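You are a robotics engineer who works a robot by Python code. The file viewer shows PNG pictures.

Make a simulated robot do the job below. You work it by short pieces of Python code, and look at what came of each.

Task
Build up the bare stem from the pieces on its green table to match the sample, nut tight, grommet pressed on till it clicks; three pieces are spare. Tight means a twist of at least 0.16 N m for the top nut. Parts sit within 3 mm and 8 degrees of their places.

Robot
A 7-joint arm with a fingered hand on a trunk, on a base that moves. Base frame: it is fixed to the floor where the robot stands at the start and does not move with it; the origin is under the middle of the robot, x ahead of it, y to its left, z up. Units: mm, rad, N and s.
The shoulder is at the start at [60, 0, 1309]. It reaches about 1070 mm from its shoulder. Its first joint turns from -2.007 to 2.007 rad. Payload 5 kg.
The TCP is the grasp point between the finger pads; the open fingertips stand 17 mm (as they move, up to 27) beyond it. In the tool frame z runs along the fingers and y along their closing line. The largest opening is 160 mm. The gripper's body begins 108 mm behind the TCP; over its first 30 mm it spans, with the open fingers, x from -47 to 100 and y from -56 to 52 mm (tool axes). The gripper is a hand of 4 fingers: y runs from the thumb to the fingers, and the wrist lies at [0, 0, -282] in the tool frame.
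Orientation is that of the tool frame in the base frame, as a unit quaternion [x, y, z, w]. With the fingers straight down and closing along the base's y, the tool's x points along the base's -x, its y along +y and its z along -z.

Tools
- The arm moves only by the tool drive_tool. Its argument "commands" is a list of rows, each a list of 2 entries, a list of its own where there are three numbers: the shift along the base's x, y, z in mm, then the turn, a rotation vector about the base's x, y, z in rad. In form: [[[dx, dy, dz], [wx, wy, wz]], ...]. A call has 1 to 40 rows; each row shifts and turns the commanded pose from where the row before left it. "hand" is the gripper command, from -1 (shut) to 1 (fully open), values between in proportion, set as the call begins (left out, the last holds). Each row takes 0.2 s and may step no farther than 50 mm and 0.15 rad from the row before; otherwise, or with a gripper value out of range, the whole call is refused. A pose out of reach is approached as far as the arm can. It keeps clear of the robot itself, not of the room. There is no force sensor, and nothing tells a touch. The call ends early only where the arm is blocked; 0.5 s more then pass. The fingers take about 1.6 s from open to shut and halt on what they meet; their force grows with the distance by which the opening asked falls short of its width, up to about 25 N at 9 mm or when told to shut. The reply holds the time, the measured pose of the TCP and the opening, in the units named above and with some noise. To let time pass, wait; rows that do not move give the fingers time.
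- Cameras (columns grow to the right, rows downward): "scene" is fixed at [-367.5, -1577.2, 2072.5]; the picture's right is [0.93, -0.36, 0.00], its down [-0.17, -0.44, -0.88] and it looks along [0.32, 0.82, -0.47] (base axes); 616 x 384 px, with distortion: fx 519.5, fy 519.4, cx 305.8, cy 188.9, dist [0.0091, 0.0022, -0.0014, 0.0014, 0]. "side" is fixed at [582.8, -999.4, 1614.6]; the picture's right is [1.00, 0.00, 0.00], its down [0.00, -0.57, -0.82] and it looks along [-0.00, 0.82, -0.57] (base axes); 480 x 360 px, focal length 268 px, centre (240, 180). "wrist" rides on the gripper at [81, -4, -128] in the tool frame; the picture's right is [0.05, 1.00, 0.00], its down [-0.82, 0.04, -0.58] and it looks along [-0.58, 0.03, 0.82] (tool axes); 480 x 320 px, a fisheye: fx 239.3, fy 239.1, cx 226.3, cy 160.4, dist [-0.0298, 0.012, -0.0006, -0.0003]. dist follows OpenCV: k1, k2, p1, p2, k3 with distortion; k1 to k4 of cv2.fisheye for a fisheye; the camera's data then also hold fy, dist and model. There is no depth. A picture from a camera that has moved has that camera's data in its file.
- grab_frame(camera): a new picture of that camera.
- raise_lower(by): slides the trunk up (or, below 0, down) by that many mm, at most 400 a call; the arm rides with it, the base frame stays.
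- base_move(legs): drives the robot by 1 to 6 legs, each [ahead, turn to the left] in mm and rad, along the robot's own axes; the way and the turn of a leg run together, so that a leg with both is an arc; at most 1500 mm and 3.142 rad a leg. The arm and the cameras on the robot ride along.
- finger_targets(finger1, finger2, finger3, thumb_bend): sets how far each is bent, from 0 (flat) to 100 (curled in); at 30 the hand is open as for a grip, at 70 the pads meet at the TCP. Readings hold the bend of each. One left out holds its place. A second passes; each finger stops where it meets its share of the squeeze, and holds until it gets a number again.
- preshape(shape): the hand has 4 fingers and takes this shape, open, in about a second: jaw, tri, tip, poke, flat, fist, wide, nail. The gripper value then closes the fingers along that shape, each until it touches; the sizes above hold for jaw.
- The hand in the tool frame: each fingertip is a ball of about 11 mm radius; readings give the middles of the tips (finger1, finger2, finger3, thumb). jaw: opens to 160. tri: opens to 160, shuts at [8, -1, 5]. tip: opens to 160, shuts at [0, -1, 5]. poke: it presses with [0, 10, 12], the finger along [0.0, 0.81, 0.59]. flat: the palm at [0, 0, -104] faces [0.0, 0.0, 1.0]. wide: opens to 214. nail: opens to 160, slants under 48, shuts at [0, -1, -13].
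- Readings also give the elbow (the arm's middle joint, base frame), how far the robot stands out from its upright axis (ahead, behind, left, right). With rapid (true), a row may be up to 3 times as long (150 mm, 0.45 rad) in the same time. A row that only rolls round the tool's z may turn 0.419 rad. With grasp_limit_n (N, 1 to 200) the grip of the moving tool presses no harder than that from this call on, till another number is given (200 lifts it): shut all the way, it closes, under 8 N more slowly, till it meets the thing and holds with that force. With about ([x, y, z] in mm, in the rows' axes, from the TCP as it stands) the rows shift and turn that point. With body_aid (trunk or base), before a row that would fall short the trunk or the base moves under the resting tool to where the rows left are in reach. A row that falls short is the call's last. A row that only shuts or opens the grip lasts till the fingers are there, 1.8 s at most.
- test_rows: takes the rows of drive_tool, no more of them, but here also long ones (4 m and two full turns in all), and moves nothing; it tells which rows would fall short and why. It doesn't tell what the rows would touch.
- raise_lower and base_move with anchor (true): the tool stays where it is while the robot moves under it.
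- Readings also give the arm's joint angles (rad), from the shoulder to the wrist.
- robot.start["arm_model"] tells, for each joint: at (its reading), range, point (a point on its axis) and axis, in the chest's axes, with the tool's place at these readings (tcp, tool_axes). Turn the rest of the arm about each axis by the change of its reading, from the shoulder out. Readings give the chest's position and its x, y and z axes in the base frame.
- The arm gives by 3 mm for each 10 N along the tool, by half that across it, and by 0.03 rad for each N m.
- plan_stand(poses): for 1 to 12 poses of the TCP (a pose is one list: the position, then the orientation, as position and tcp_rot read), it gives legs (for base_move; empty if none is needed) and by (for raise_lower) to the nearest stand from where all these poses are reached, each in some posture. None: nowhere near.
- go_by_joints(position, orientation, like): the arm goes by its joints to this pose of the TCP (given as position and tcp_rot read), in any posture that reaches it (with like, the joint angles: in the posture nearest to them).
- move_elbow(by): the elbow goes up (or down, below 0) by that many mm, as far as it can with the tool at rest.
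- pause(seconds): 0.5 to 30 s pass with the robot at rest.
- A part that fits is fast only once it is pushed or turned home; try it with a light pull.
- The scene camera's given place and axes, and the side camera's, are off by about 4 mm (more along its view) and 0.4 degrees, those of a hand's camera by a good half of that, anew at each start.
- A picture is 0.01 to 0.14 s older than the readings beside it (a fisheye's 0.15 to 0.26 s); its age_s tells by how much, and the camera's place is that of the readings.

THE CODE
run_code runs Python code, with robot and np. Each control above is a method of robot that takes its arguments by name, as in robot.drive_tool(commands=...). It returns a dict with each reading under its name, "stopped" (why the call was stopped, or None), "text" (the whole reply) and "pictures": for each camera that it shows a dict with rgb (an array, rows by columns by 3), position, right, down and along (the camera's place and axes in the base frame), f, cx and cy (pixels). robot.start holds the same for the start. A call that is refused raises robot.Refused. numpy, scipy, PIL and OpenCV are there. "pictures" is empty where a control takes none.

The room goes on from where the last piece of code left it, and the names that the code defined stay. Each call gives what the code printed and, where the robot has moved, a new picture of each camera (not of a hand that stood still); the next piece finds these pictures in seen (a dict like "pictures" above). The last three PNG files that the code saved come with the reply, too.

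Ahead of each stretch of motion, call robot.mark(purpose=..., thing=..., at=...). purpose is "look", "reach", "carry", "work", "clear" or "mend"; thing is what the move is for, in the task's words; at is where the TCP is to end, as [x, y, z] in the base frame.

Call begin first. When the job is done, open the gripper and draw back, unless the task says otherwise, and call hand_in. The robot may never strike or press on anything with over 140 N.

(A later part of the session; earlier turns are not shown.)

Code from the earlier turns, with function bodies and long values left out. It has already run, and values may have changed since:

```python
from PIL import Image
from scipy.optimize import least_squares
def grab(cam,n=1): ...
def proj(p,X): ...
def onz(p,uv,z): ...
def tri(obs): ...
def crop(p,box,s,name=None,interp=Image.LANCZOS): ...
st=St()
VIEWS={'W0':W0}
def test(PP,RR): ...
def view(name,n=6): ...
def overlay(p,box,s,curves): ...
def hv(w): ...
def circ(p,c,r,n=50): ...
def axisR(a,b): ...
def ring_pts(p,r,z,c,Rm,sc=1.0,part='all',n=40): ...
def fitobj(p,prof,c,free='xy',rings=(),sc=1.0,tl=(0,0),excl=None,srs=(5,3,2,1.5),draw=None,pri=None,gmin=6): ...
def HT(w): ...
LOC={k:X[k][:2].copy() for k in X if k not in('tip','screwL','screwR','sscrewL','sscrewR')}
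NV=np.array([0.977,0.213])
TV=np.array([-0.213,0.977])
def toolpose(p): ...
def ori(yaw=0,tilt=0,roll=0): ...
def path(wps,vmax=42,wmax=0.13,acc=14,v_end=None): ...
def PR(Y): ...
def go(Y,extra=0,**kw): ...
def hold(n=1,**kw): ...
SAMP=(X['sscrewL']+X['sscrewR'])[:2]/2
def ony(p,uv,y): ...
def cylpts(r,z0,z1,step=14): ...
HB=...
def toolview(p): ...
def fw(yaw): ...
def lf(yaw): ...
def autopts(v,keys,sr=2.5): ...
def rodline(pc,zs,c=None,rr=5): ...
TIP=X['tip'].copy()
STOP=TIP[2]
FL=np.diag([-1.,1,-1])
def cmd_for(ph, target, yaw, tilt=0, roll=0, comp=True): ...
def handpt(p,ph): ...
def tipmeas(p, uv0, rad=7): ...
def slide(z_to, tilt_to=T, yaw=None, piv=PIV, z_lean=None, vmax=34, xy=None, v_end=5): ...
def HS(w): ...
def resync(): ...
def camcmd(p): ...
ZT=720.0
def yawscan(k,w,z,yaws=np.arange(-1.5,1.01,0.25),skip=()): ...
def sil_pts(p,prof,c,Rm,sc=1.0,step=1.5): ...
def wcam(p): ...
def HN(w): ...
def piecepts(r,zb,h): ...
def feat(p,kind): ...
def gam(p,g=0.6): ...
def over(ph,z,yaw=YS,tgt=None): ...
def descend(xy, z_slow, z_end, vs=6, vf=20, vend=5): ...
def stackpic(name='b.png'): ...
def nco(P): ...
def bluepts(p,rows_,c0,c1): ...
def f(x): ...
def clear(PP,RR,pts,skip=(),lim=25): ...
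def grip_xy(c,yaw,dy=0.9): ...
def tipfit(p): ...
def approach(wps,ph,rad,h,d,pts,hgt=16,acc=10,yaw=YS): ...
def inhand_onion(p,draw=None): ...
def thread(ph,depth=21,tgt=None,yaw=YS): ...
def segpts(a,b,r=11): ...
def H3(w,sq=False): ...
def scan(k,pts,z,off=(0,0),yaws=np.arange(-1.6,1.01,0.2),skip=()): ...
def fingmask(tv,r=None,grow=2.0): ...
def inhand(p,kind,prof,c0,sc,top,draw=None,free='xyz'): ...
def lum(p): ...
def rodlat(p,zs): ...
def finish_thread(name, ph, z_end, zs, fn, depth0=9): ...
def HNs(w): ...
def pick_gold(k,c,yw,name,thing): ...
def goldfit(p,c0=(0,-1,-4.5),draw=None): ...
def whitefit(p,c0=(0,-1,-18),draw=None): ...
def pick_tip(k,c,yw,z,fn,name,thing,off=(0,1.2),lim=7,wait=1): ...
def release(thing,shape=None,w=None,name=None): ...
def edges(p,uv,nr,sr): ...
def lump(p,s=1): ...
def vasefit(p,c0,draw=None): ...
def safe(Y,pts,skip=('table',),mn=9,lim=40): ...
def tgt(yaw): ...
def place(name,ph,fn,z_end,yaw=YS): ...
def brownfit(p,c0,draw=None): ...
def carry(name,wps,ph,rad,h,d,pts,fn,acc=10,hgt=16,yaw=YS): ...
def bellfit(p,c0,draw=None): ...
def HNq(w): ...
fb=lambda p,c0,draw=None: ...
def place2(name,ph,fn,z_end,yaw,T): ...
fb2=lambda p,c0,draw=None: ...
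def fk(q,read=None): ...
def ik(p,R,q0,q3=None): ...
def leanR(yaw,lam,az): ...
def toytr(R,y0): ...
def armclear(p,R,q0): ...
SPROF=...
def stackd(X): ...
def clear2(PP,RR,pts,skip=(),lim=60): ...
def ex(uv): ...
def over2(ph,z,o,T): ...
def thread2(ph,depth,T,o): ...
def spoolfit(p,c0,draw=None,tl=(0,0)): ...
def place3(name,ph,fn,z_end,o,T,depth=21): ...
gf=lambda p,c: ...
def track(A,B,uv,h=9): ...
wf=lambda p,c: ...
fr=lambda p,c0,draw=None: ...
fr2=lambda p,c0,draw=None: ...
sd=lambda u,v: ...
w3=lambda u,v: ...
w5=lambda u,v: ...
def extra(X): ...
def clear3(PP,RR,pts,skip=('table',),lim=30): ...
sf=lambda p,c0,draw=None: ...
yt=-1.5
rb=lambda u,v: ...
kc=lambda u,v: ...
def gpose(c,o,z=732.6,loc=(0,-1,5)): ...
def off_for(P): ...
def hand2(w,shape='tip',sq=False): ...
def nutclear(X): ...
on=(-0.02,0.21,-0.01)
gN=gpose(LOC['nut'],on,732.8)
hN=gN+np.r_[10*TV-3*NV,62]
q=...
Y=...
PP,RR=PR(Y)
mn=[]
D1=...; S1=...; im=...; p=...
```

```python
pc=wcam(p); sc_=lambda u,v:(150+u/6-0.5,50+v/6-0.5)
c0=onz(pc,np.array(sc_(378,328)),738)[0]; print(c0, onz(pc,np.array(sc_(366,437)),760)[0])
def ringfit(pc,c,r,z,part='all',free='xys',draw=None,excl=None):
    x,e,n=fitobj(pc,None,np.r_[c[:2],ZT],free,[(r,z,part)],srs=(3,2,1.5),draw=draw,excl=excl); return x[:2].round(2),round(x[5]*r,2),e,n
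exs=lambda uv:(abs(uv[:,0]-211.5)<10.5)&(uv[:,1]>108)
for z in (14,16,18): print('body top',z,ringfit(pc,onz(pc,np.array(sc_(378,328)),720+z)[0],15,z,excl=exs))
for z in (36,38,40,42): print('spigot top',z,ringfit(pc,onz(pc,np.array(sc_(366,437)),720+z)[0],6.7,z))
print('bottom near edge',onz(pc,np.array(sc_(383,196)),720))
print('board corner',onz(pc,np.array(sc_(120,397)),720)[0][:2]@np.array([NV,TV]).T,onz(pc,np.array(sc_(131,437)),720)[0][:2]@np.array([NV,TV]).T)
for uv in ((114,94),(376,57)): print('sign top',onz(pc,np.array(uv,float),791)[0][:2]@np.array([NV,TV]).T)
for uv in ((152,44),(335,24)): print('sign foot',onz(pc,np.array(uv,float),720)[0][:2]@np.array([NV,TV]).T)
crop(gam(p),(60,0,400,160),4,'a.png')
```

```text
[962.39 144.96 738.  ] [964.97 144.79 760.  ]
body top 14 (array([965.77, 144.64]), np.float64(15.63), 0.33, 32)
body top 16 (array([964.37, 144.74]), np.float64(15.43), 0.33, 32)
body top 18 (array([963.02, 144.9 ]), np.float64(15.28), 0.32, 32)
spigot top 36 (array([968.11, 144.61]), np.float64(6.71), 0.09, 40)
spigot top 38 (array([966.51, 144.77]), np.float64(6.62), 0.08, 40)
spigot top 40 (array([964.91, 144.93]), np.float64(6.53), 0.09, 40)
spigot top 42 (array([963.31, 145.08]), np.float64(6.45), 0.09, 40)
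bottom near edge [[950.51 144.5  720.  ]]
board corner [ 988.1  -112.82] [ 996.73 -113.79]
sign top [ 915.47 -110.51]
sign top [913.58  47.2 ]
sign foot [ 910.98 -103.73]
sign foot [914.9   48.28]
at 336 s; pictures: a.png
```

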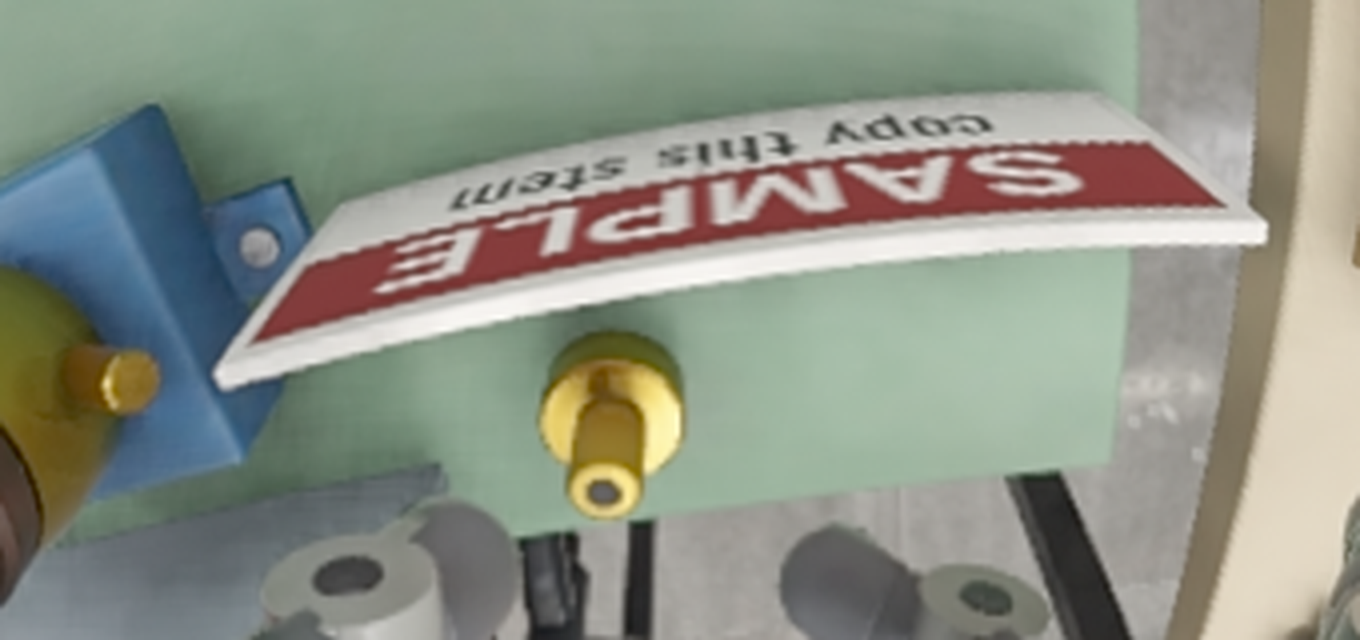

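```python
def nutclear(X):
    n=X[:,:2]@NV; t=X[:,:2]@TV
    def box(n0,n1,t0,t1,zt): return np.sqrt(np.maximum(np.maximum(n0-n,n-n1),0)**2+np.maximum(np.maximum(t0-t,t-t1),0)**2+np.maximum(X[:,2]-zt,0)**2).min()
    def cyl(c,r,zt): return np.hypot(np.maximum(np.linalg.norm(X[:,:2]-c,axis=1)-r,0),np.maximum(X[:,2]-zt,0)).min()
    return dict(board=box(987.5,997,-265,-111.5,1173),sign=box(911,918.5,-111,52,793),port=box(908,928,-186,-128,785),sbase=box(880,955,-232,-139,752),samp=cyl(SAMP,29,1152),rod1=cyl([836,321],9,888),rod2=cyl([866,378],22,868),block=box(850,946,112,450,748))
cN=np.array([965.1,144.8]); LOC['nut']=cN; H=hand2(42); out=[]
for yaw in np.arange(-0.2,0.21,0.04):
    for tilt in np.arange(0.16,0.33,0.02):
        o=(yaw,tilt,0.015); g=gpose(cN,o,732.3); d=nutclear(ori(*o).apply(H)+g); m=min(d,key=d.get); out.append((round(d[m],1),m,np.round(o,3).tolist()))
out.sort(key=lambda x:-x[0]); print(out[:5])
on=tuple(out[0][2]); gN=gpose(cN,on,732.3); print(on,gN,nutclear(ori(*on).apply(H)+gN))
Y=path([(gN+[-0.5,1,28],*on),(gN,*on)],vmax=20,acc=8,v_end=4); PP,RR=PR(Y)
print([round(min(nutclear(R.apply(H)+p_).values())) for p_,R in zip(PP,RR)])
if out[0][0]>=10:
    r=go(Y,extra=2); p=view('S2',8); pc=wcam(p); print(r['fingertips'])
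    NR=[(6.53,40,'all'),(2.6,40,'all')]
    x,e,n=fitobj(pc,None,np.r_[cN,ZT],'xy',NR[:1],srs=(4,3,2,1.5)); print(x,e,n)
    x,e,n=fitobj(pc,None,x[:3],'xyz',NR[:1],srs=(2,1.5)); print(x,e,n)
    Image.fromarray(overlay(gam(p),(160,90,300,220),7,[(circ(pc,np.r_[cN,760],6.5),(255,0,0)),(circ(pc,np.r_[cN,735.5],15.2),(0,255,255))])).save('a.png')
```

```text
[(np.float64(12.2), 'port', [0.0, 0.24, 0.015]), (np.float64(11.9), 'port', [-0.12, 0.2, 0.015]), (np.float64(11.8), 'port', [-0.04, 0.22, 0.015]), (np.float64(11.7), 'sign', [-0.12, 0.22, 0.015]), (np.float64(11.6), 'board', [-0.16, 0.18, 0.015])]
(0.0, 0.24, 0.015) [963.91 145.73 737.17] {'board': np.float64(13.507582654712847), 'sign': np.float64(14.202844864187492), 'port': np.float64(12.207481560626862), 'sbase': np.float64(21.02032073404355), 'samp': np.float64(35.580690505407006), 'rod1': np.float64(88.45170624105626), 'rod2': np.float64(93.07592208786711), 'block': np.float64(39.95169904175325)}
[27, 25, 20, 15, 14, 12, 12, 12]
t 338.0 pos [964.2, 144.6, 740.6] err [ 0.3 -1.1  3.4] roterr [-4.  1. -5.] w 43.4 stop None q [-0.677, 1.414, -0.168, 1.213, -0.038, 0.377, -1.002] trunk [-920.0, 70.0]
[[29.9, 125.4, -15.2], [0.8, 30.4, 5.9], [-30.5, 125.5, -15.3], [-0.8, -33.2, 4.2]]
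[961.9  145.74 720.     0.     0.     1.  ] 0.33 40
[959.97 145.67 721.54   0.     0.     1.  ] 0.27 40
at 338 s; pictures: scene, wrist, side, a.png
```

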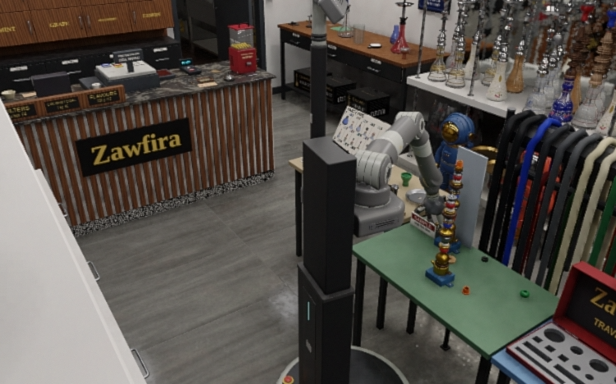

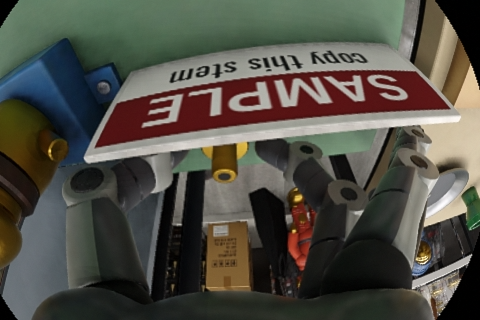

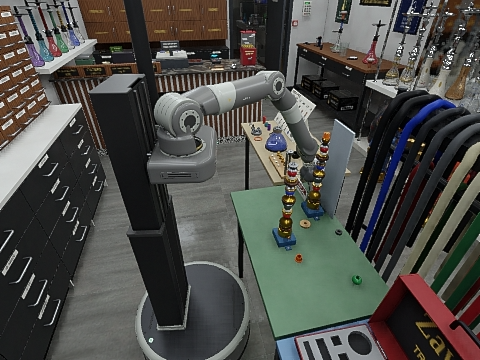

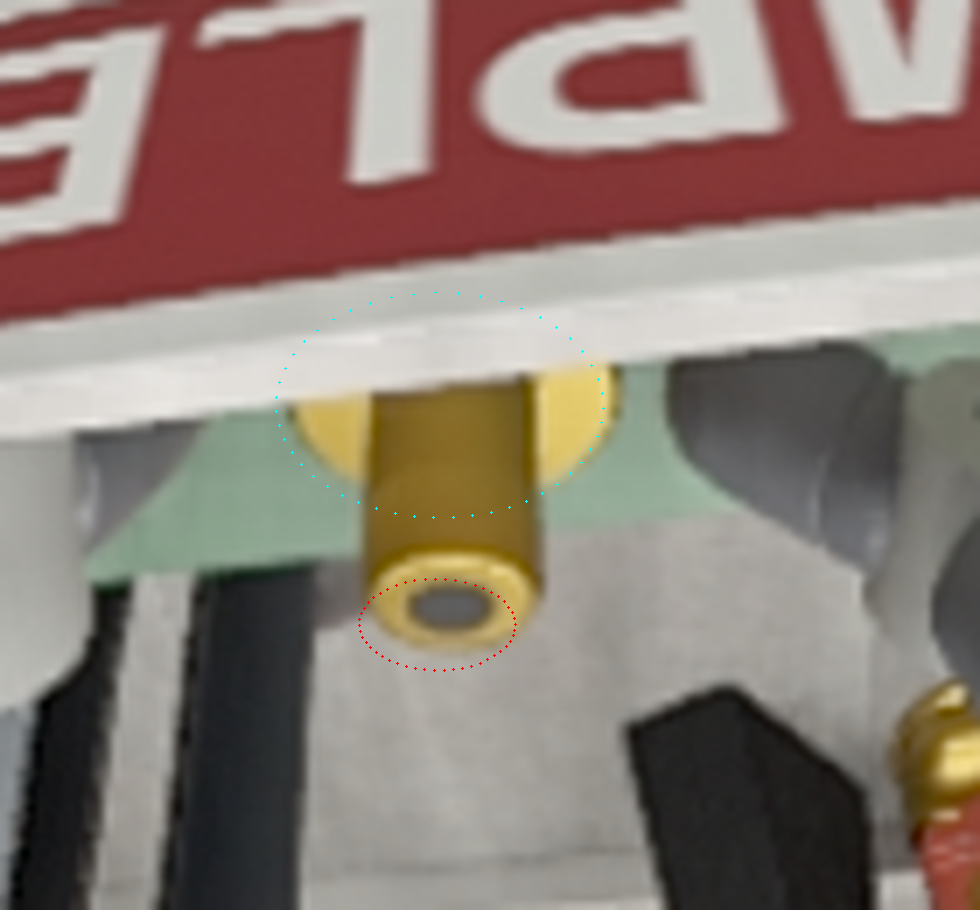

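```python
D1=grab('side',12); S1=grab('scene',12); print(D1['r']['position'],S1['r']['position'],st.p)
im=Image.new('RGB',(1320,900)); im.paste(crop(gam(D1,0.8),(290,150,345,225),12),(0,0)); im.paste(crop(gam(S1,0.8),(405,180,460,255),12),(660,0)); im.save('b.png')
crop(gam(p),(20,80,200,260),5,'a.png'); crop(gam(p),(320,60,480,220),5,'c.png')
s1=wcam(VIEWS['S1']); s2=wcam(VIEWS['S2'])
print('port',tri([(s1,(92.0,95.0)),(s2,(58.0,148.5))]))
print('sign R',tri([(s1,(114.0,94.5)),(s2,(84.5,158.5))]),'sign L',tri([(s1,(376.0,57.5)),(s2,(459.5,118))]))
print('screw',onz(s1,np.array([124.5,61.5]),726),onz(s2,np.array([103.,87.]),726))
```

```text
Traceback (most recent call last):
  File "code159", line 1, in <module>
    D1=grab('side',12); S1=grab('scene',12); print(D1['r']['position'],S1['r']['position'],st.p)
                                                   ~~~~~~~^^^^^^^^^^^^
KeyError: 'position'
at 338 s; pictures: none, as the robot has not moved
```

```python
print(toolpose(p)[0],toolpose(grab('wrist',1))[0],st.p)
im=Image.new('RGB',(1320,900)); im.paste(crop(gam(D1,0.8),(290,150,345,225),12),(0,0)); im.paste(crop(gam(S1,0.8),(405,180,460,255),12),(660,0)); im.save('b.png')
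crop(gam(p),(20,80,200,260),5,'a.png'); crop(gam(p),(320,60,480,220),5,'c.png')
s1=wcam(VIEWS['S1']); s2=wcam(VIEWS['S2'])
print('port',tri([(s1,(92.0,95.0)),(s2,(58.0,148.5))]))
print('sign R',tri([(s1,(114.0,94.5)),(s2,(84.5,158.5))]),'sign L',tri([(s1,(376.0,57.5)),(s2,(459.5,118))]))
print('screw',onz(s1,np.array([124.5,61.5]),726),onz(s2,np.array([103.,87.]),726))
```

```text
[963.94 145.   741.77] [963.94 145.   741.77] [963.91 145.73 737.17]
port (array([930.58,  55.68, 770.35]), [array([0.61, 0.33]), array([-0.89, -0.4 ])])
sign R (array([924.11,  82.09, 782.08]), [array([0.62, 0.22]), array([-0.94, -0.27])]) sign L (array([883.83, 243.71, 787.07]), [array([ 0.2 , -0.44]), array([-0.35,  0.55])])
screw [[924.44  67.27 726.  ]] [[922.81  69.86 726.  ]]
at 338 s; pictures: b.png, a.png, c.png
```

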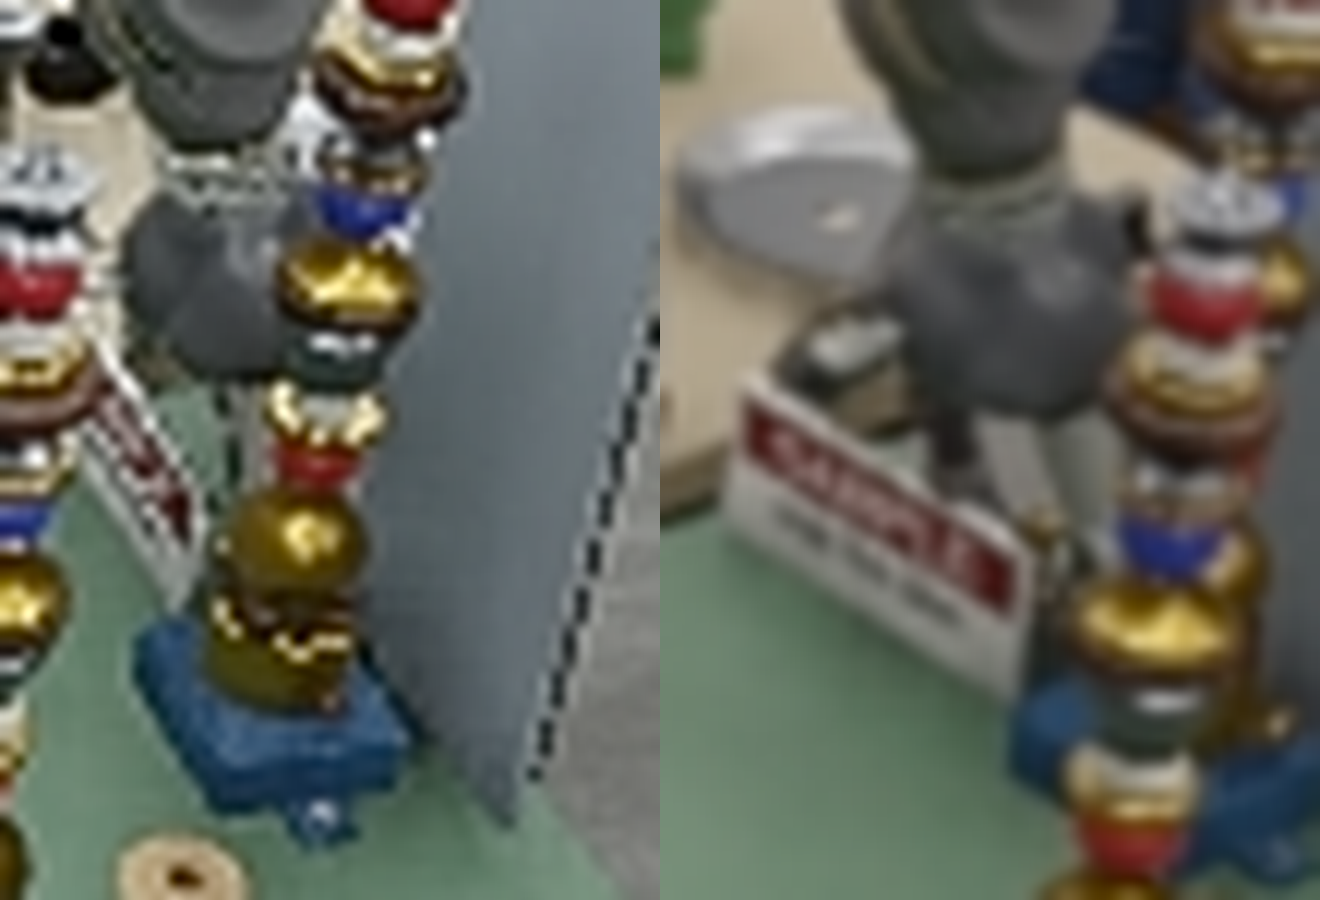

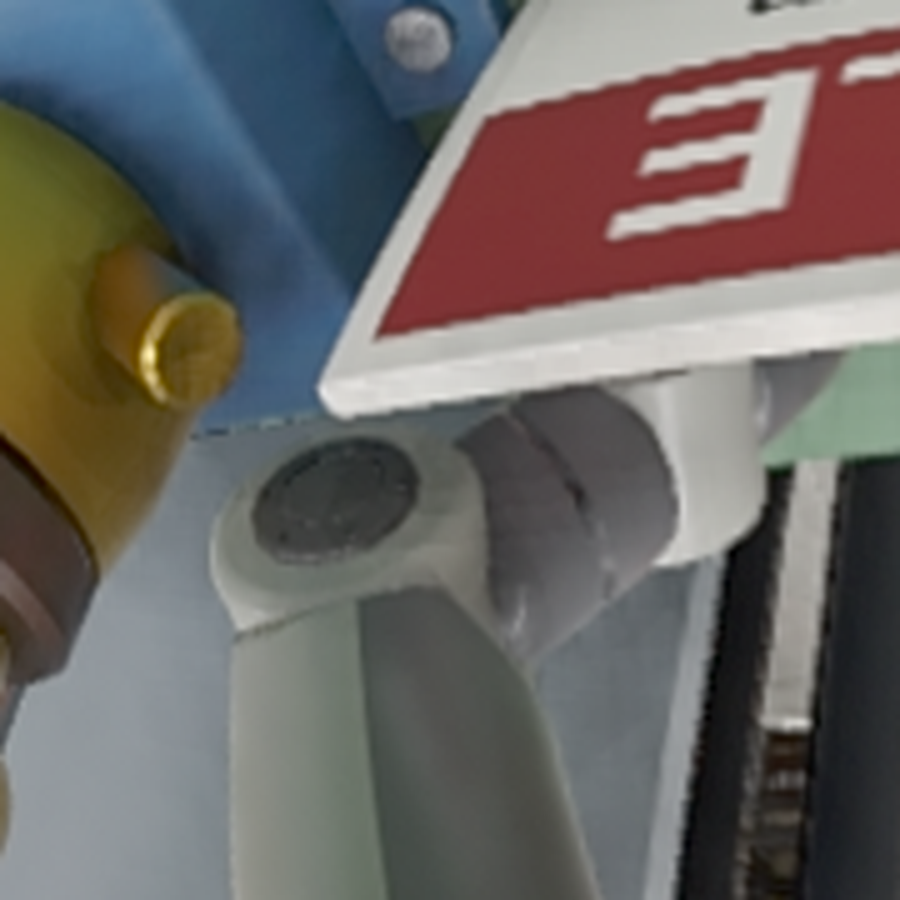

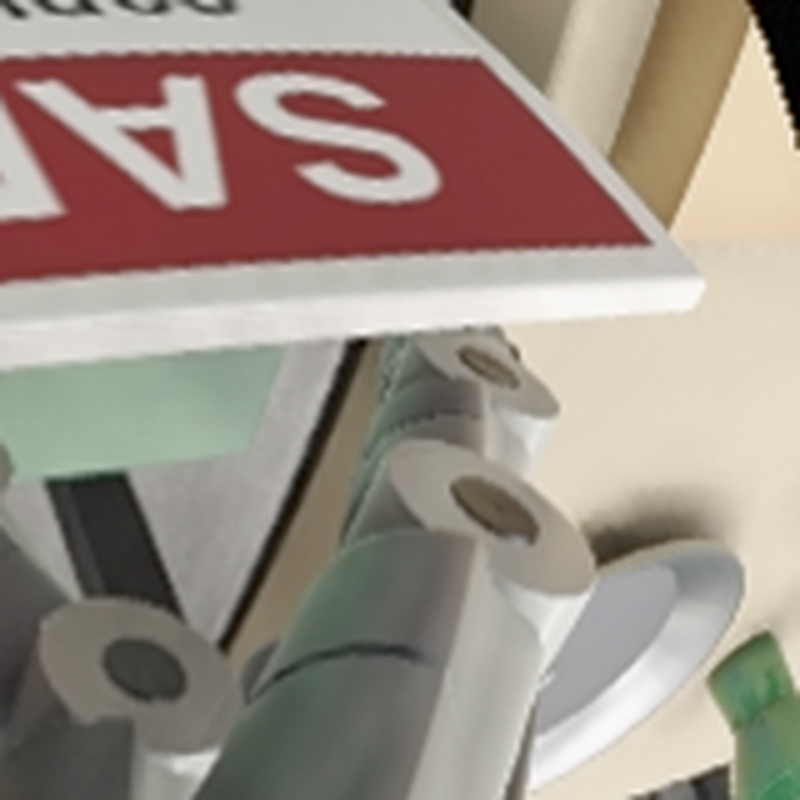

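```python
r=go(np.array([np.r_[st.p,on],np.r_[st.p+[0,0.3,2.5],on]]),hand=-1,grasp_limit_n=8); print(r['fingertips'])
if r['grip_width']>27: r=hold(1); print(r['fingertips'])
robot.mark(purpose="carry",thing="top nut",at=[772,-171,1137])
Y=path([(st.p+[0,1,25],*on),(st.p+[-8,10,66],*on)],acc=8,vmax=25)
r=go(Y,extra=1); print(r['fingertips']); p=view('S3',10); crop(gam(p),(160,90,300,220),7,'a.png')
```

```text
t 338.7 pos [964.6, 144.2, 741.4] err [ 0.7 -1.8  1.7] roterr [-0. -0. -6.] w 32.9 stop None q [-0.675, 1.412, -0.164, 1.216, -0.038, 0.377, -1.004] trunk [-920.0, 70.0]
[[29.9, 125.4, -15.2], [0.3, 26.6, 6.8], [-30.5, 125.5, -15.3], [-1.1, -28.8, 4.1]]
t 339.4 pos [964.6, 144.3, 741.0] err [ 0.7 -1.7  1.3] roterr [ 2. -0. -4.] w 29.9 stop None q [-0.675, 1.412, -0.162, 1.216, -0.038, 0.374, -1.004] trunk [-920.0, 70.0]
[[30.2, 118.0, -10.4], [-0.4, 24.0, 6.4], [-29.6, 117.7, -9.8], [-0.4, -25.6, 4.2]]
t 340.9 pos [956.8, 157.0, 805.9] err [0.9 1.  0.2] roterr [ 4.  2. -6.] w 28.1 stop None q [-0.716, 1.26, -0.185, 1.347, -0.007, 0.401, -1.031] trunk [-920.0, 70.0]
[[30.3, 95.0, 4.1], [-0.4, 24.0, 6.4], [-31.0, 96.2, 3.6], [-0.4, -25.6, 4.2]]
at 341 s; pictures: scene, wrist, side, a.png
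```

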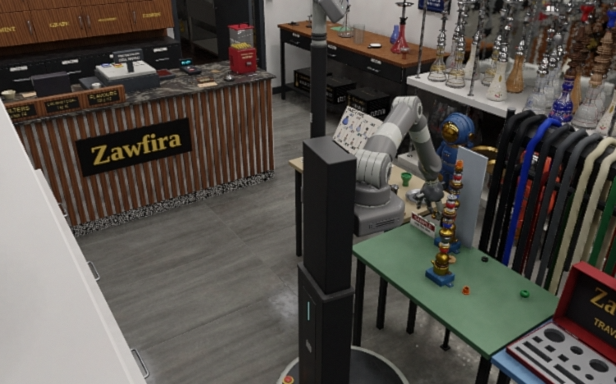

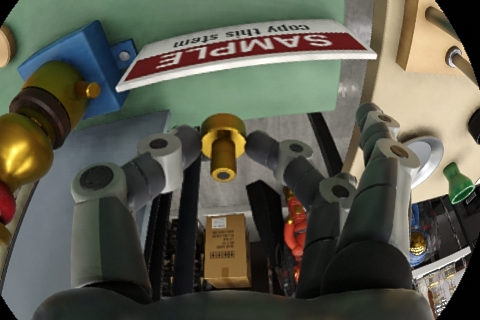

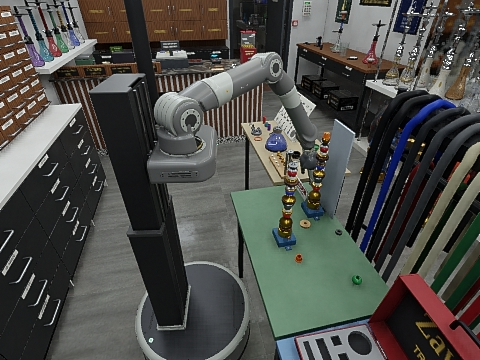

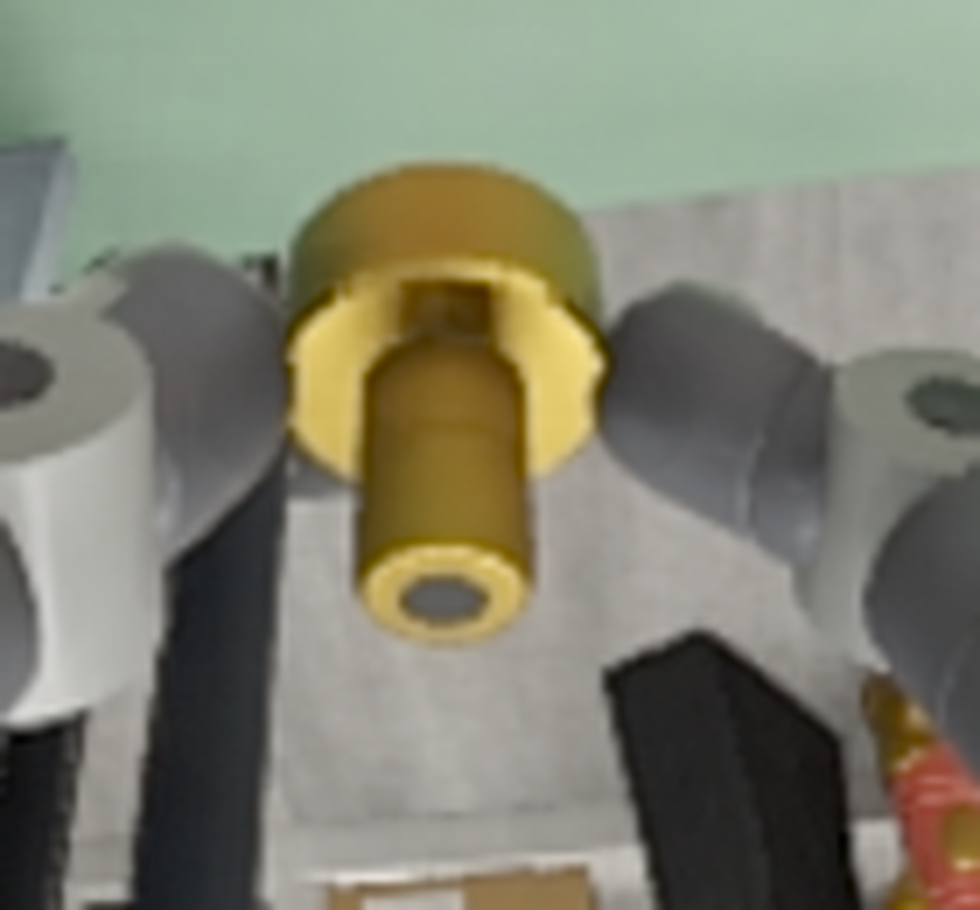

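```python
NRG=[(15.5,14.6,'all'),(15.5,0.5,'near'),(6.6,39.4,'all'),(3.1,39.4,'all')]
def nutex(pc,x):
    # hide the part of the body's top ring that lies behind the spigot
    Rm=axisR(x[3],x[4]); a=proj(pc,x[:3]+Rm@[0,0,15])[0]; b=proj(pc,x[:3]+Rm@[0,0,39.4])[0]
    return a,b
def nutfit(pc,c0,tl,free='xyzab',draw=None,fing=False):
    x=np.r_[c0,tl,1.0]
    W=lambda M,x:M@axisR(x[3],x[4]).T+x[:3]; idx=[i for i,k in enumerate('xyzab') if k in free]; x00=x.copy()
    for sr in (5,3,2,1.5,1.5):
        Rm=axisR(x[3],x[4]); L=[]
        for j,(r_,z_,pt) in enumerate(NRG):
            M,nr=ring_pts(pc,r_,z_,x[:3],Rm,1.0,pt,n=56 if j<2 else 28)
            v=Rm.T@(np.array(pc['position'])-x[:3]); v=v[:2]/np.linalg.norm(v[:2]); al=M[:,:2]@v; la=abs(M[:,:2]@[-v[1],v[0]])
            k=np.ones(len(M),bool)
            if j==0: k=~((al<0)&(la<9))
            if j==0 and fing: k&=abs(al)>4
            L.append((M[k],nr[k]))
        M=np.vstack([l[0] for l in L]); nr=np.vstack([l[1] for l in L]); uv=proj(pc,W(M,x)); off,gm=edges(pc,uv,nr,sr if sr<3 else min(sr,3.5)); ok=gm>5
        M,nr,uv,off,gm=M[ok],nr[ok],uv[ok],off[ok],gm[ok]; e=uv+nr*off[:,None]; wt=np.minimum(gm/25,1)
        def f(y):
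            xx=x.copy(); xx[idx]=y; return np.r_[((proj(pc,W(M,xx))-e)*nr).sum(1)*wt/0.3,((xx-x00)[:5]/[10,10,10,.2,.2])[idx]]
        x[idx]=least_squares(f,x[idx],loss='cauchy',f_scale=max(1,sr/1.5),x_scale=np.array([1,1,1,.02,.02])[idx]).x
    res=((proj(pc,W(M,x))-e)*nr).sum(1)
    if draw:
        lo=np.maximum(uv.min(0)-12,0).astype(int); hi=np.minimum(uv.max(0)+12,[480,320]).astype(int); s_=max(2,int(min(1000/(hi[0]-lo[0]),800/(hi[1]-lo[1]))))
        Image.fromarray(overlay(gam(pc),(*lo,*hi),s_,[(e,(255,0,0)),(proj(pc,W(M,x)),(0,255,255))])).save(draw)
    return x[:5],round(float(np.median(abs(res))),2),len(res)
np.set_printoptions(precision=3,suppress=True)
print(nutfit(s1,[965.4,144.8,720],(0,0),'xy','b.png')); print(nutfit(s1,[965.4,144.8,720],(0,0)))
tv=toolview(p); c0=FL@ori(*on).inv().apply(np.array([965.4,145,720])-np.array([964,146,740])); print(c0)
print(nutfit(tv,c0,(-0.015,0.24),'xyz',fing=True)); xn=nutfit(tv,c0,(-0.015,0.24),draw='a.png',fing=True); print(xn)
```

```text
(array([965.361, 144.762, 720.   ,   0.   ,   0.   ]), 0.25, 124)
(array([964.604, 144.772, 721.234,  -0.004,  -0.004]), 0.22, 124)
[ -3.39   -1.3   -19.743]
(array([ -4.556,  -0.993, -18.114,  -0.015,   0.24 ]), 0.28, 113)
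(array([ -4.622,  -1.116, -17.525,  -0.023,   0.224]), 0.26, 115)
at 341 s; pictures: b.png, a.png
```

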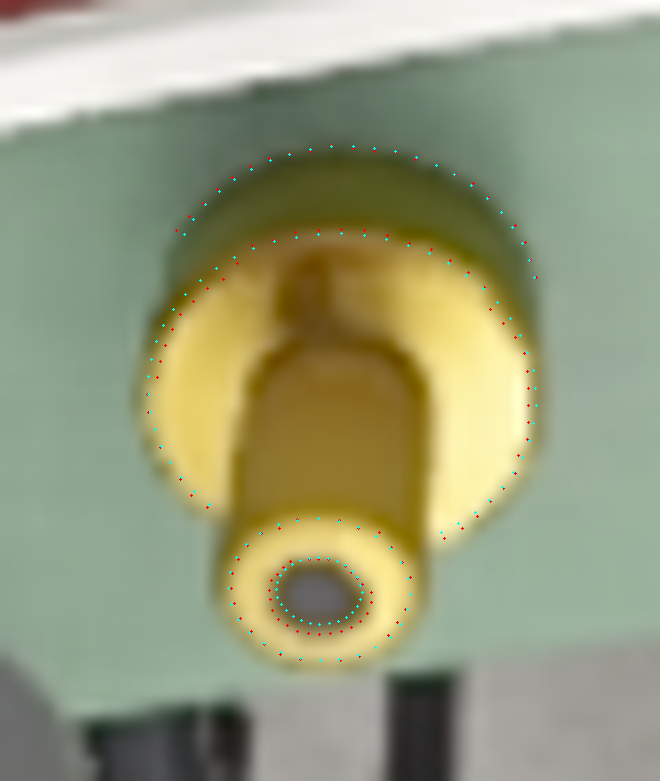

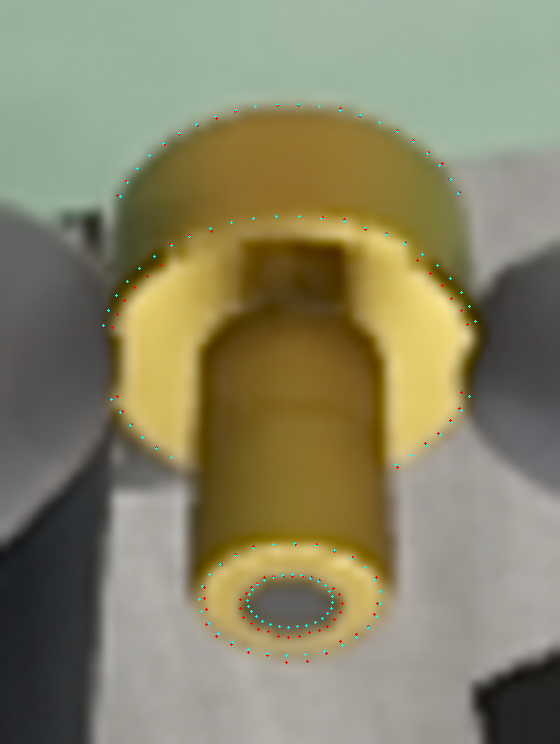

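```python
phN=np.array([-4.1,-1.1,-18.5]); tlN=(-0.02,0.23); oN=(0.0,0.23,0.02); T=TIP-0.3*fw(0)-0.4*lf(0)
e=over2(phN,STOP+19,oN,T); print(e)
Y=path([([930,172,900],0,0.24,0.015),([845,150,1040],0,0.24,0.015),([785,15,1152],0,0.235,0.02),([773,-110,1166],*oN),(e,*oN)],vmax=42,acc=9)
PP,RR=PR(Y); H=np.vstack([hand2(28,'tip',True),piecepts(16,-20,15)]); mn=[]
for p_,R in zip(PP,RR):
    X=R.apply(H)+p_; d=nutclear(X); d['stack']=stackd(X).min(); m=min(d,key=d.get); mn.append((round(d[m]),m))
print(mn)
if min(mn)[0]>=12 and test(PP,RR):
    r=go(Y,extra=2); print(r['fingertips']); p=view('T1',12); tv=toolview(p)
    xn=nutfit(tv,phN,tlN,draw='a.png',fing=True); print(xn)
    pc=wcam(p); Image.fromarray(overlay(gam(p),(170,60,280,190),7,[(circ(pc,TIP,3.6),(255,0,0)),(circ(pc,np.r_[TIP[:2],1106.5],18.08),(0,255,255))])).save('b.png')
```

```text
[ 771.119 -170.741 1157.235]
[(26, 'board'), (28, 'board'), (32, 'board'), (39, 'board'), (49, 'board'), (53, 'rod1'), (68, 'rod1'), (75, 'samp'), (83, 'samp'), (91, 'samp'), (94, 'samp'), (98, 'samp'), (99, 'samp'), (101, 'samp'), (105, 'samp'), (77, 'stack'), (50, 'stack'), (33, 'stack'), (21, 'stack'), (17, 'stack'), (16, 'stack')]
20 rows: every row is in reach
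t 345.4 pos [770.2, -172.1, 1158.8] err [-0.9 -1.4  1.6] roterr [ 0. -3. -2.] w 28.1 stop None q [-0.682, -0.049, -0.597, 2.449, -0.223, 0.583, -1.527] trunk [-920.0, 70.0]
[[30.7, 95.2, 4.2], [-0.4, 24.0, 6.4], [-29.7, 95.4, 4.1], [-0.4, -25.6, 4.2]]
(array([ -4.518,  -0.583, -17.   ,   0.002,   0.215]), 0.23, 114)
at 345 s; pictures: scene, wrist, side, a.png, b.png
```

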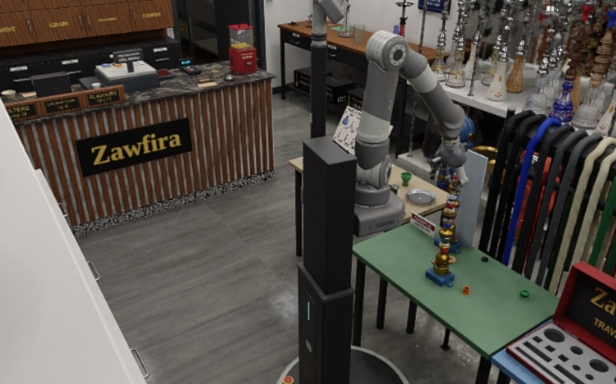

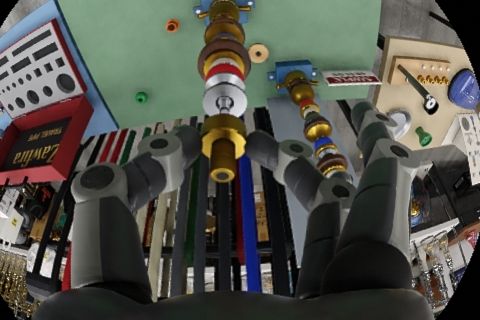

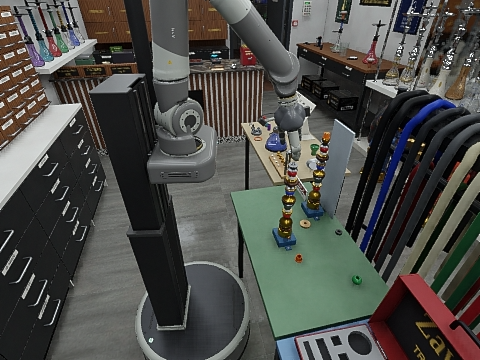

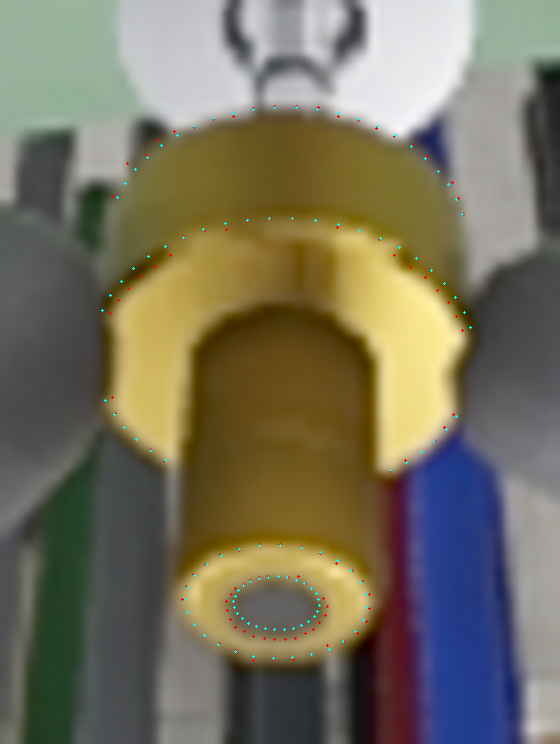

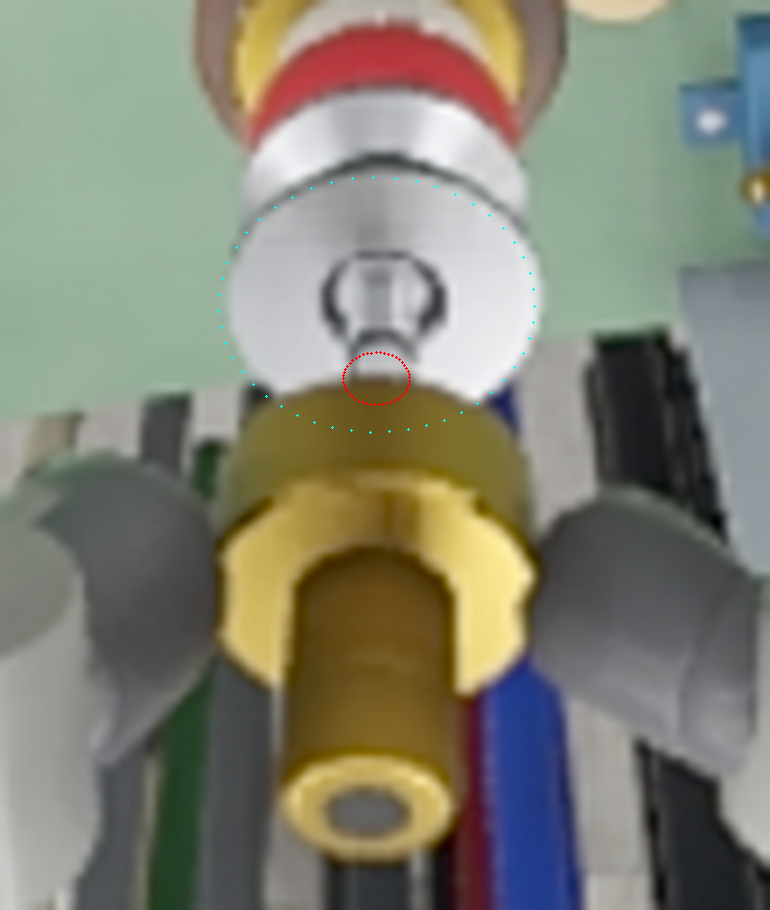

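```python
r5=wcam(VIEWS['R5']); pc=wcam(VIEWS['T1'])
a=fitobj(r5,None,np.r_[TIP[:2],1106.5],'xyz',[(18.08,0,'all')],srs=(3,2,1.5)); print('R5 spool',a)
print('R5 tip',fitobj(r5,None,TIP,'xy',[(3.0,0,'all')],srs=(2.5,2,1.5),gmin=4))
exn=lambda uv:uv[:,1]>112.5
b=fitobj(pc,None,np.r_[TIP[:2],1106.5],'xyz',[(18.08,0,'all')],srs=(3,2,1.5),excl=exn); print('T1 spool',b)
print('T1 spool at z',fitobj(pc,None,np.r_[TIP[:2],a[0][2]],'xy',[(18.08,0,'all')],srs=(3,2,1.5),excl=exn))
im=Image.new('RGB',(1300,700)); im.paste(crop(gam(VIEWS['R5']),(195,100,260,170),10),(0,0)); im.paste(crop(gam(VIEWS['T1']),(192,70,257,140),10),(650,0)); im.save('a.png')
D1=grab('side',16); S1=grab('scene',16)
im=Image.new('RGB',(1280,900)); im.paste(crop(gam(D1,0.8),(275,130,315,186),16),(0,0)); im.paste(crop(gam(S1,0.8),(432,165,472,221),16),(640,0)); im.save('b.png')
```

```text
R5 spool (array([ 771.868, -168.891, 1106.519,    0.   ,    0.   ,    1.   ]), 0.19, 40)
R5 tip (array([ 771.271, -169.323, 1119.269,    0.   ,    0.   ,    1.   ]), 0.18, 40)
T1 spool (array([ 772.559, -170.095, 1103.947,    0.   ,    0.   ,    1.   ]), 0.13, 27)
T1 spool at z (array([ 771.028, -170.248, 1106.519,    0.   ,    0.   ,    1.   ]), 0.25, 27)
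at 345 s; pictures: a.png, b.png
```

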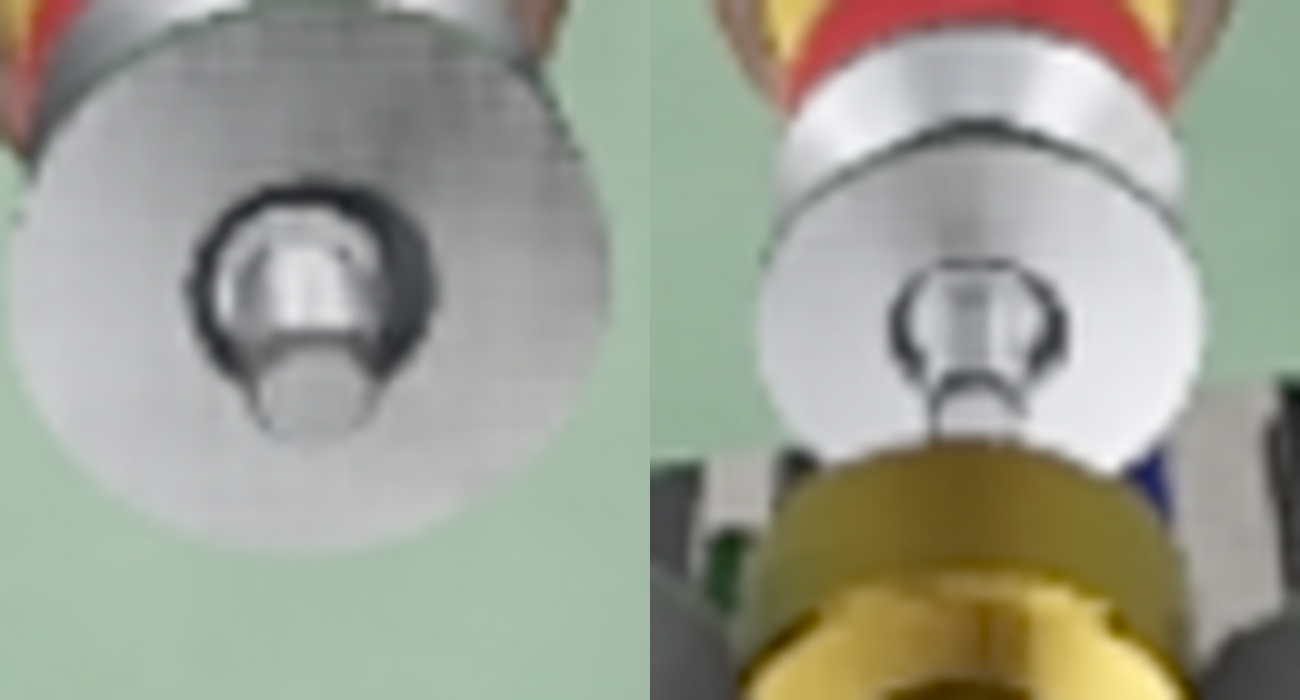

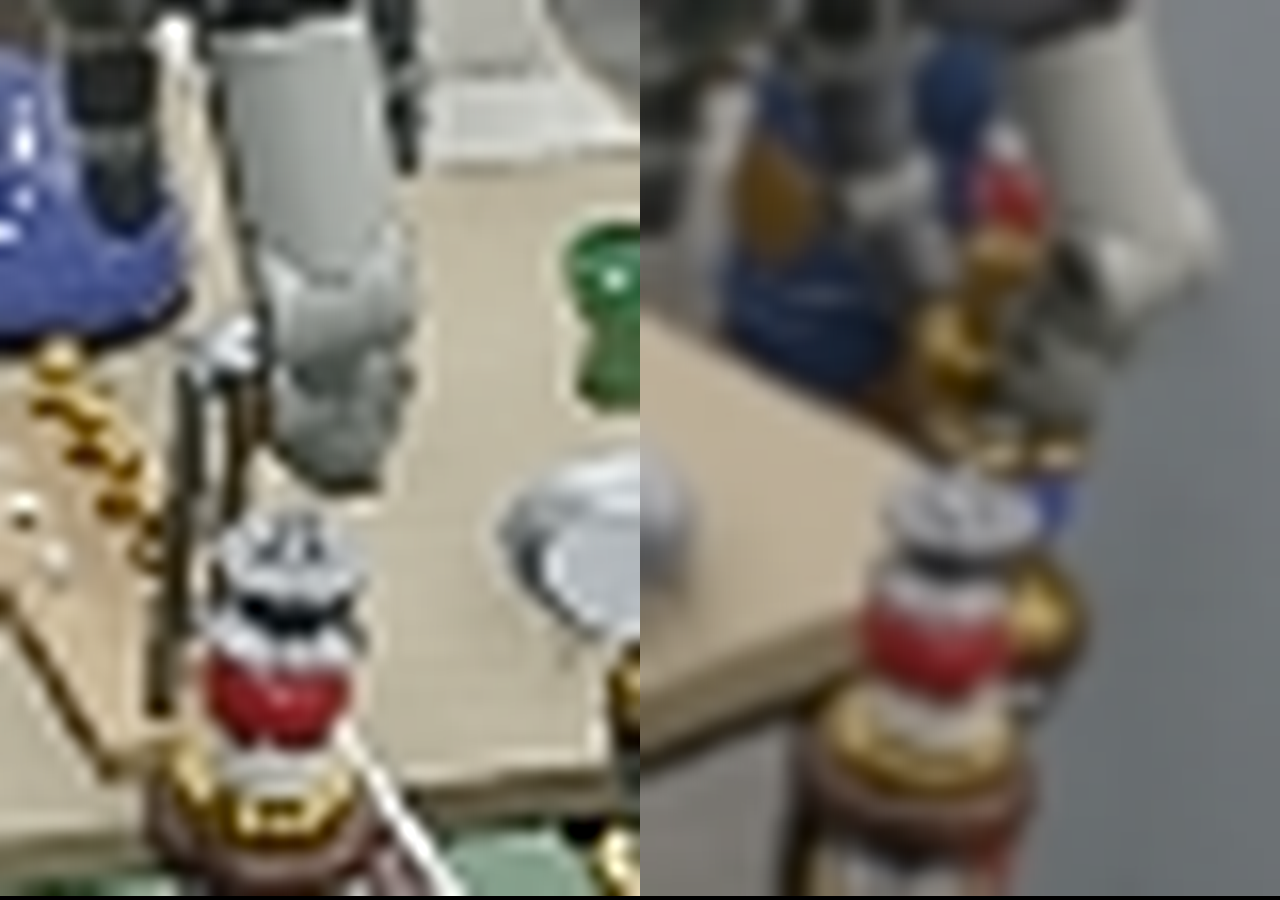

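```python
phN=np.array([-4.05,-0.6,-18.35]); tlN=(0.0,0.22); oN=(0.0,0.222,0.004); T=np.array([771.45,-170.75,STOP])
e=over2(phN,STOP+0.5,oN,T)
r=go(path([(e+[0,0,6],*oN),(e,*oN)],acc=8,v_end=3),extra=2); p=view('T2',12)
def nutlook(name,draw=True):
    p=VIEWS[name]; tv=toolview(p); pc=wcam(p); xn,e,n=nutfit(tv,phN,tlN,fing=True)
    sp,sR=p['cmd']; nb=sp+sR.apply(FL@(xn[:3]+[0.45,0,-1.35])); ax=sR.apply(FL@(axisR(xn[3],xn[4])@[0,0,1]))
    vlim=proj(tv,xn[:3]+axisR(xn[3],xn[4])@[-15.5,0,0])[0]
    ex=lambda uv:uv[:,1]>vlim[1]-2+((uv[:,0]-vlim[0])/24)**2*9
    b,e2,n2=fitobj(pc,None,np.r_[771.9,-170.2,1105.5],'xyz',[(18.08,0,'all'),(18.0,-20.4,'near')],srs=(3,2,1.5),excl=ex)
    b2,e3,_=fitobj(pc,None,np.r_[771.9,-170.2,1105.5],'yz',[(18.08,0,'all'),(18.0,-20.4,'near')],srs=(3,2,1.5),excl=ex)
    print(name,'nut in hand',xn,e,'\n  nut bottom',nb,'axis',ax,'\n  spool',b[:3],e2,n2,'| x fixed',b2[:3],e3)
    if draw: Image.fromarray(overlay(gam(p),(170,70,280,200),7,[(circ(pc,b[:3],18.08),(0,255,255))])).save('b.png')
    return xn,nb,b[:3]
nutlook('T1',False); nutlook('T2')
```

```text
t 346.9 pos [770.8, -171.0, 1140.0] err [-0.6 -0.8  1.4] roterr [ 0. -4. -4.] w 28.1 stop None q [-0.682, 0.01, -0.593, 2.459, -0.175, 0.522, -1.532] trunk [-920.0, 70.0]
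T1 nut in hand [ -4.538  -0.579 -16.967   0.002   0.215] 0.22 
  nut bottom [ 771.315 -170.944 1138.46 ] axis [-0.015 -0.022  1.   ] 
  spool [ 772.747 -170.104 1103.825] 0.13 45 | x fixed [ 771.9   -170.162 1105.235] 0.18
T2 nut in hand [ -4.61   -0.689 -16.915   0.      0.215] 0.23 
  nut bottom [ 771.324 -170.84  1119.828] axis [-0.007 -0.004  1.   ] 
  spool [ 773.032 -169.89  1105.171] 0.17 36 | x fixed [ 771.9   -170.003 1107.029] 0.24
at 347 s; pictures: scene, wrist, side, b.png
```

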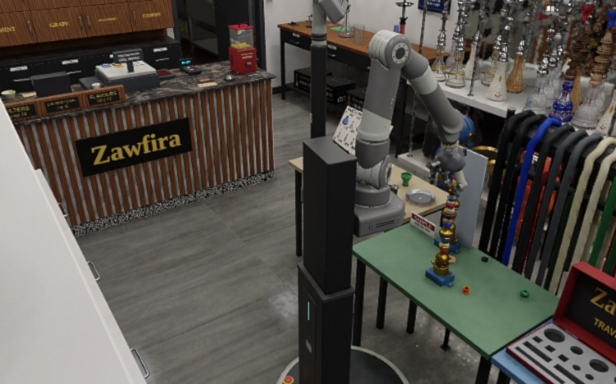

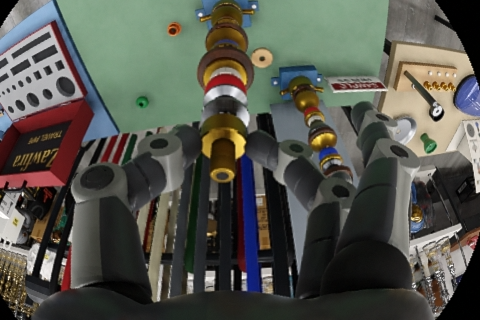

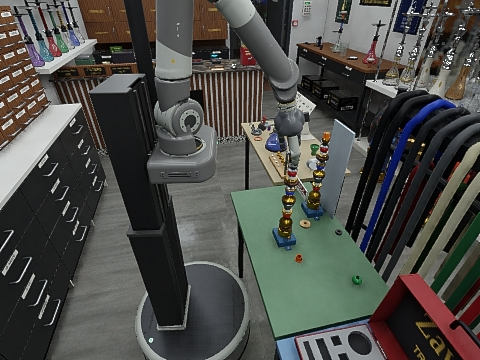

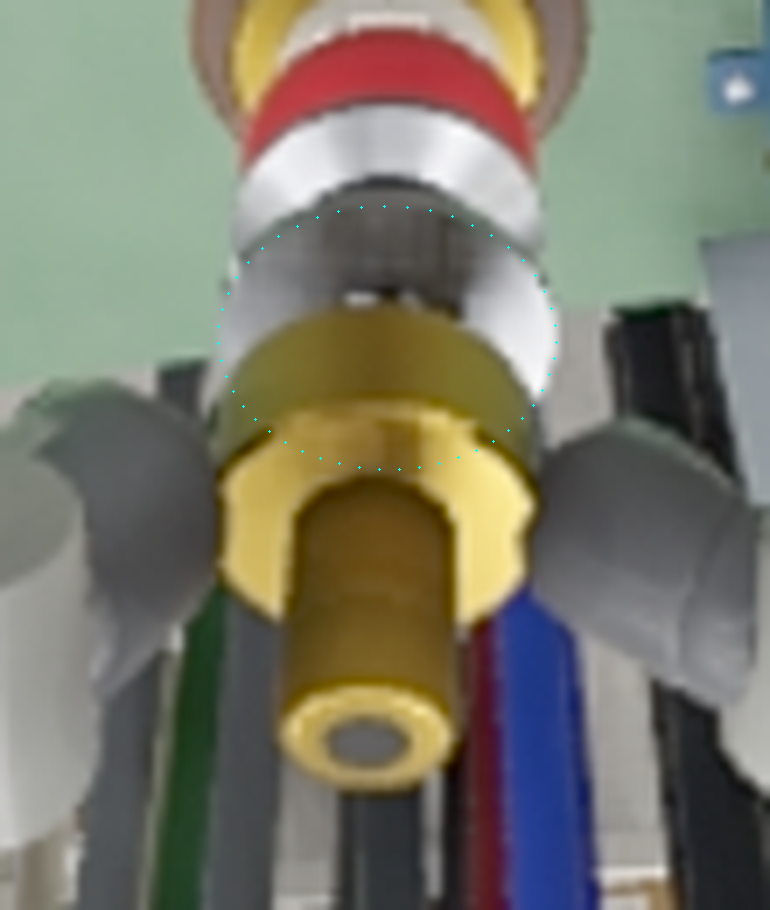

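```python
robot.mark(purpose="work",thing="top nut",at=[771,-170,1134])
p0=st.p.copy()
r=go(np.array([np.r_[p0,oN],np.r_[p0+[0.5,0.4,-0.6],oN],np.r_[p0+[0.5,0.4,-1.8],oN],np.r_[p0+[0.5,0.4,-3.0],oN]]),extra=2); print(r['fingertips']); p=view('T3',12); nutlook('T3')
```

```text
t 348.0 pos [772.2, -170.8, 1137.2] err [ 0.3 -1.   1.6] roterr [ 0. -2. -4.] w 27.7 stop None q [-0.679, 0.021, -0.593, 2.459, -0.159, 0.511, -1.543] trunk [-920.0, 70.0]
[[30.7, 95.2, 4.2], [-0.4, 24.0, 6.4], [-29.7, 95.4, 4.1], [-0.4, -25.6, 4.2]]
T3 nut in hand [ -5.471  -0.7   -16.7     0.006   0.286] 0.24 
  nut bottom [ 770.937 -170.451 1116.848] axis [ 0.064 -0.01   0.998] 
  spool [ 777.396 -169.821 1093.31 ] 0.94 38 | x fixed [ 771.9   -169.864 1104.98 ] 0.25
at 348 s; pictures: scene, wrist, side, b.png
```

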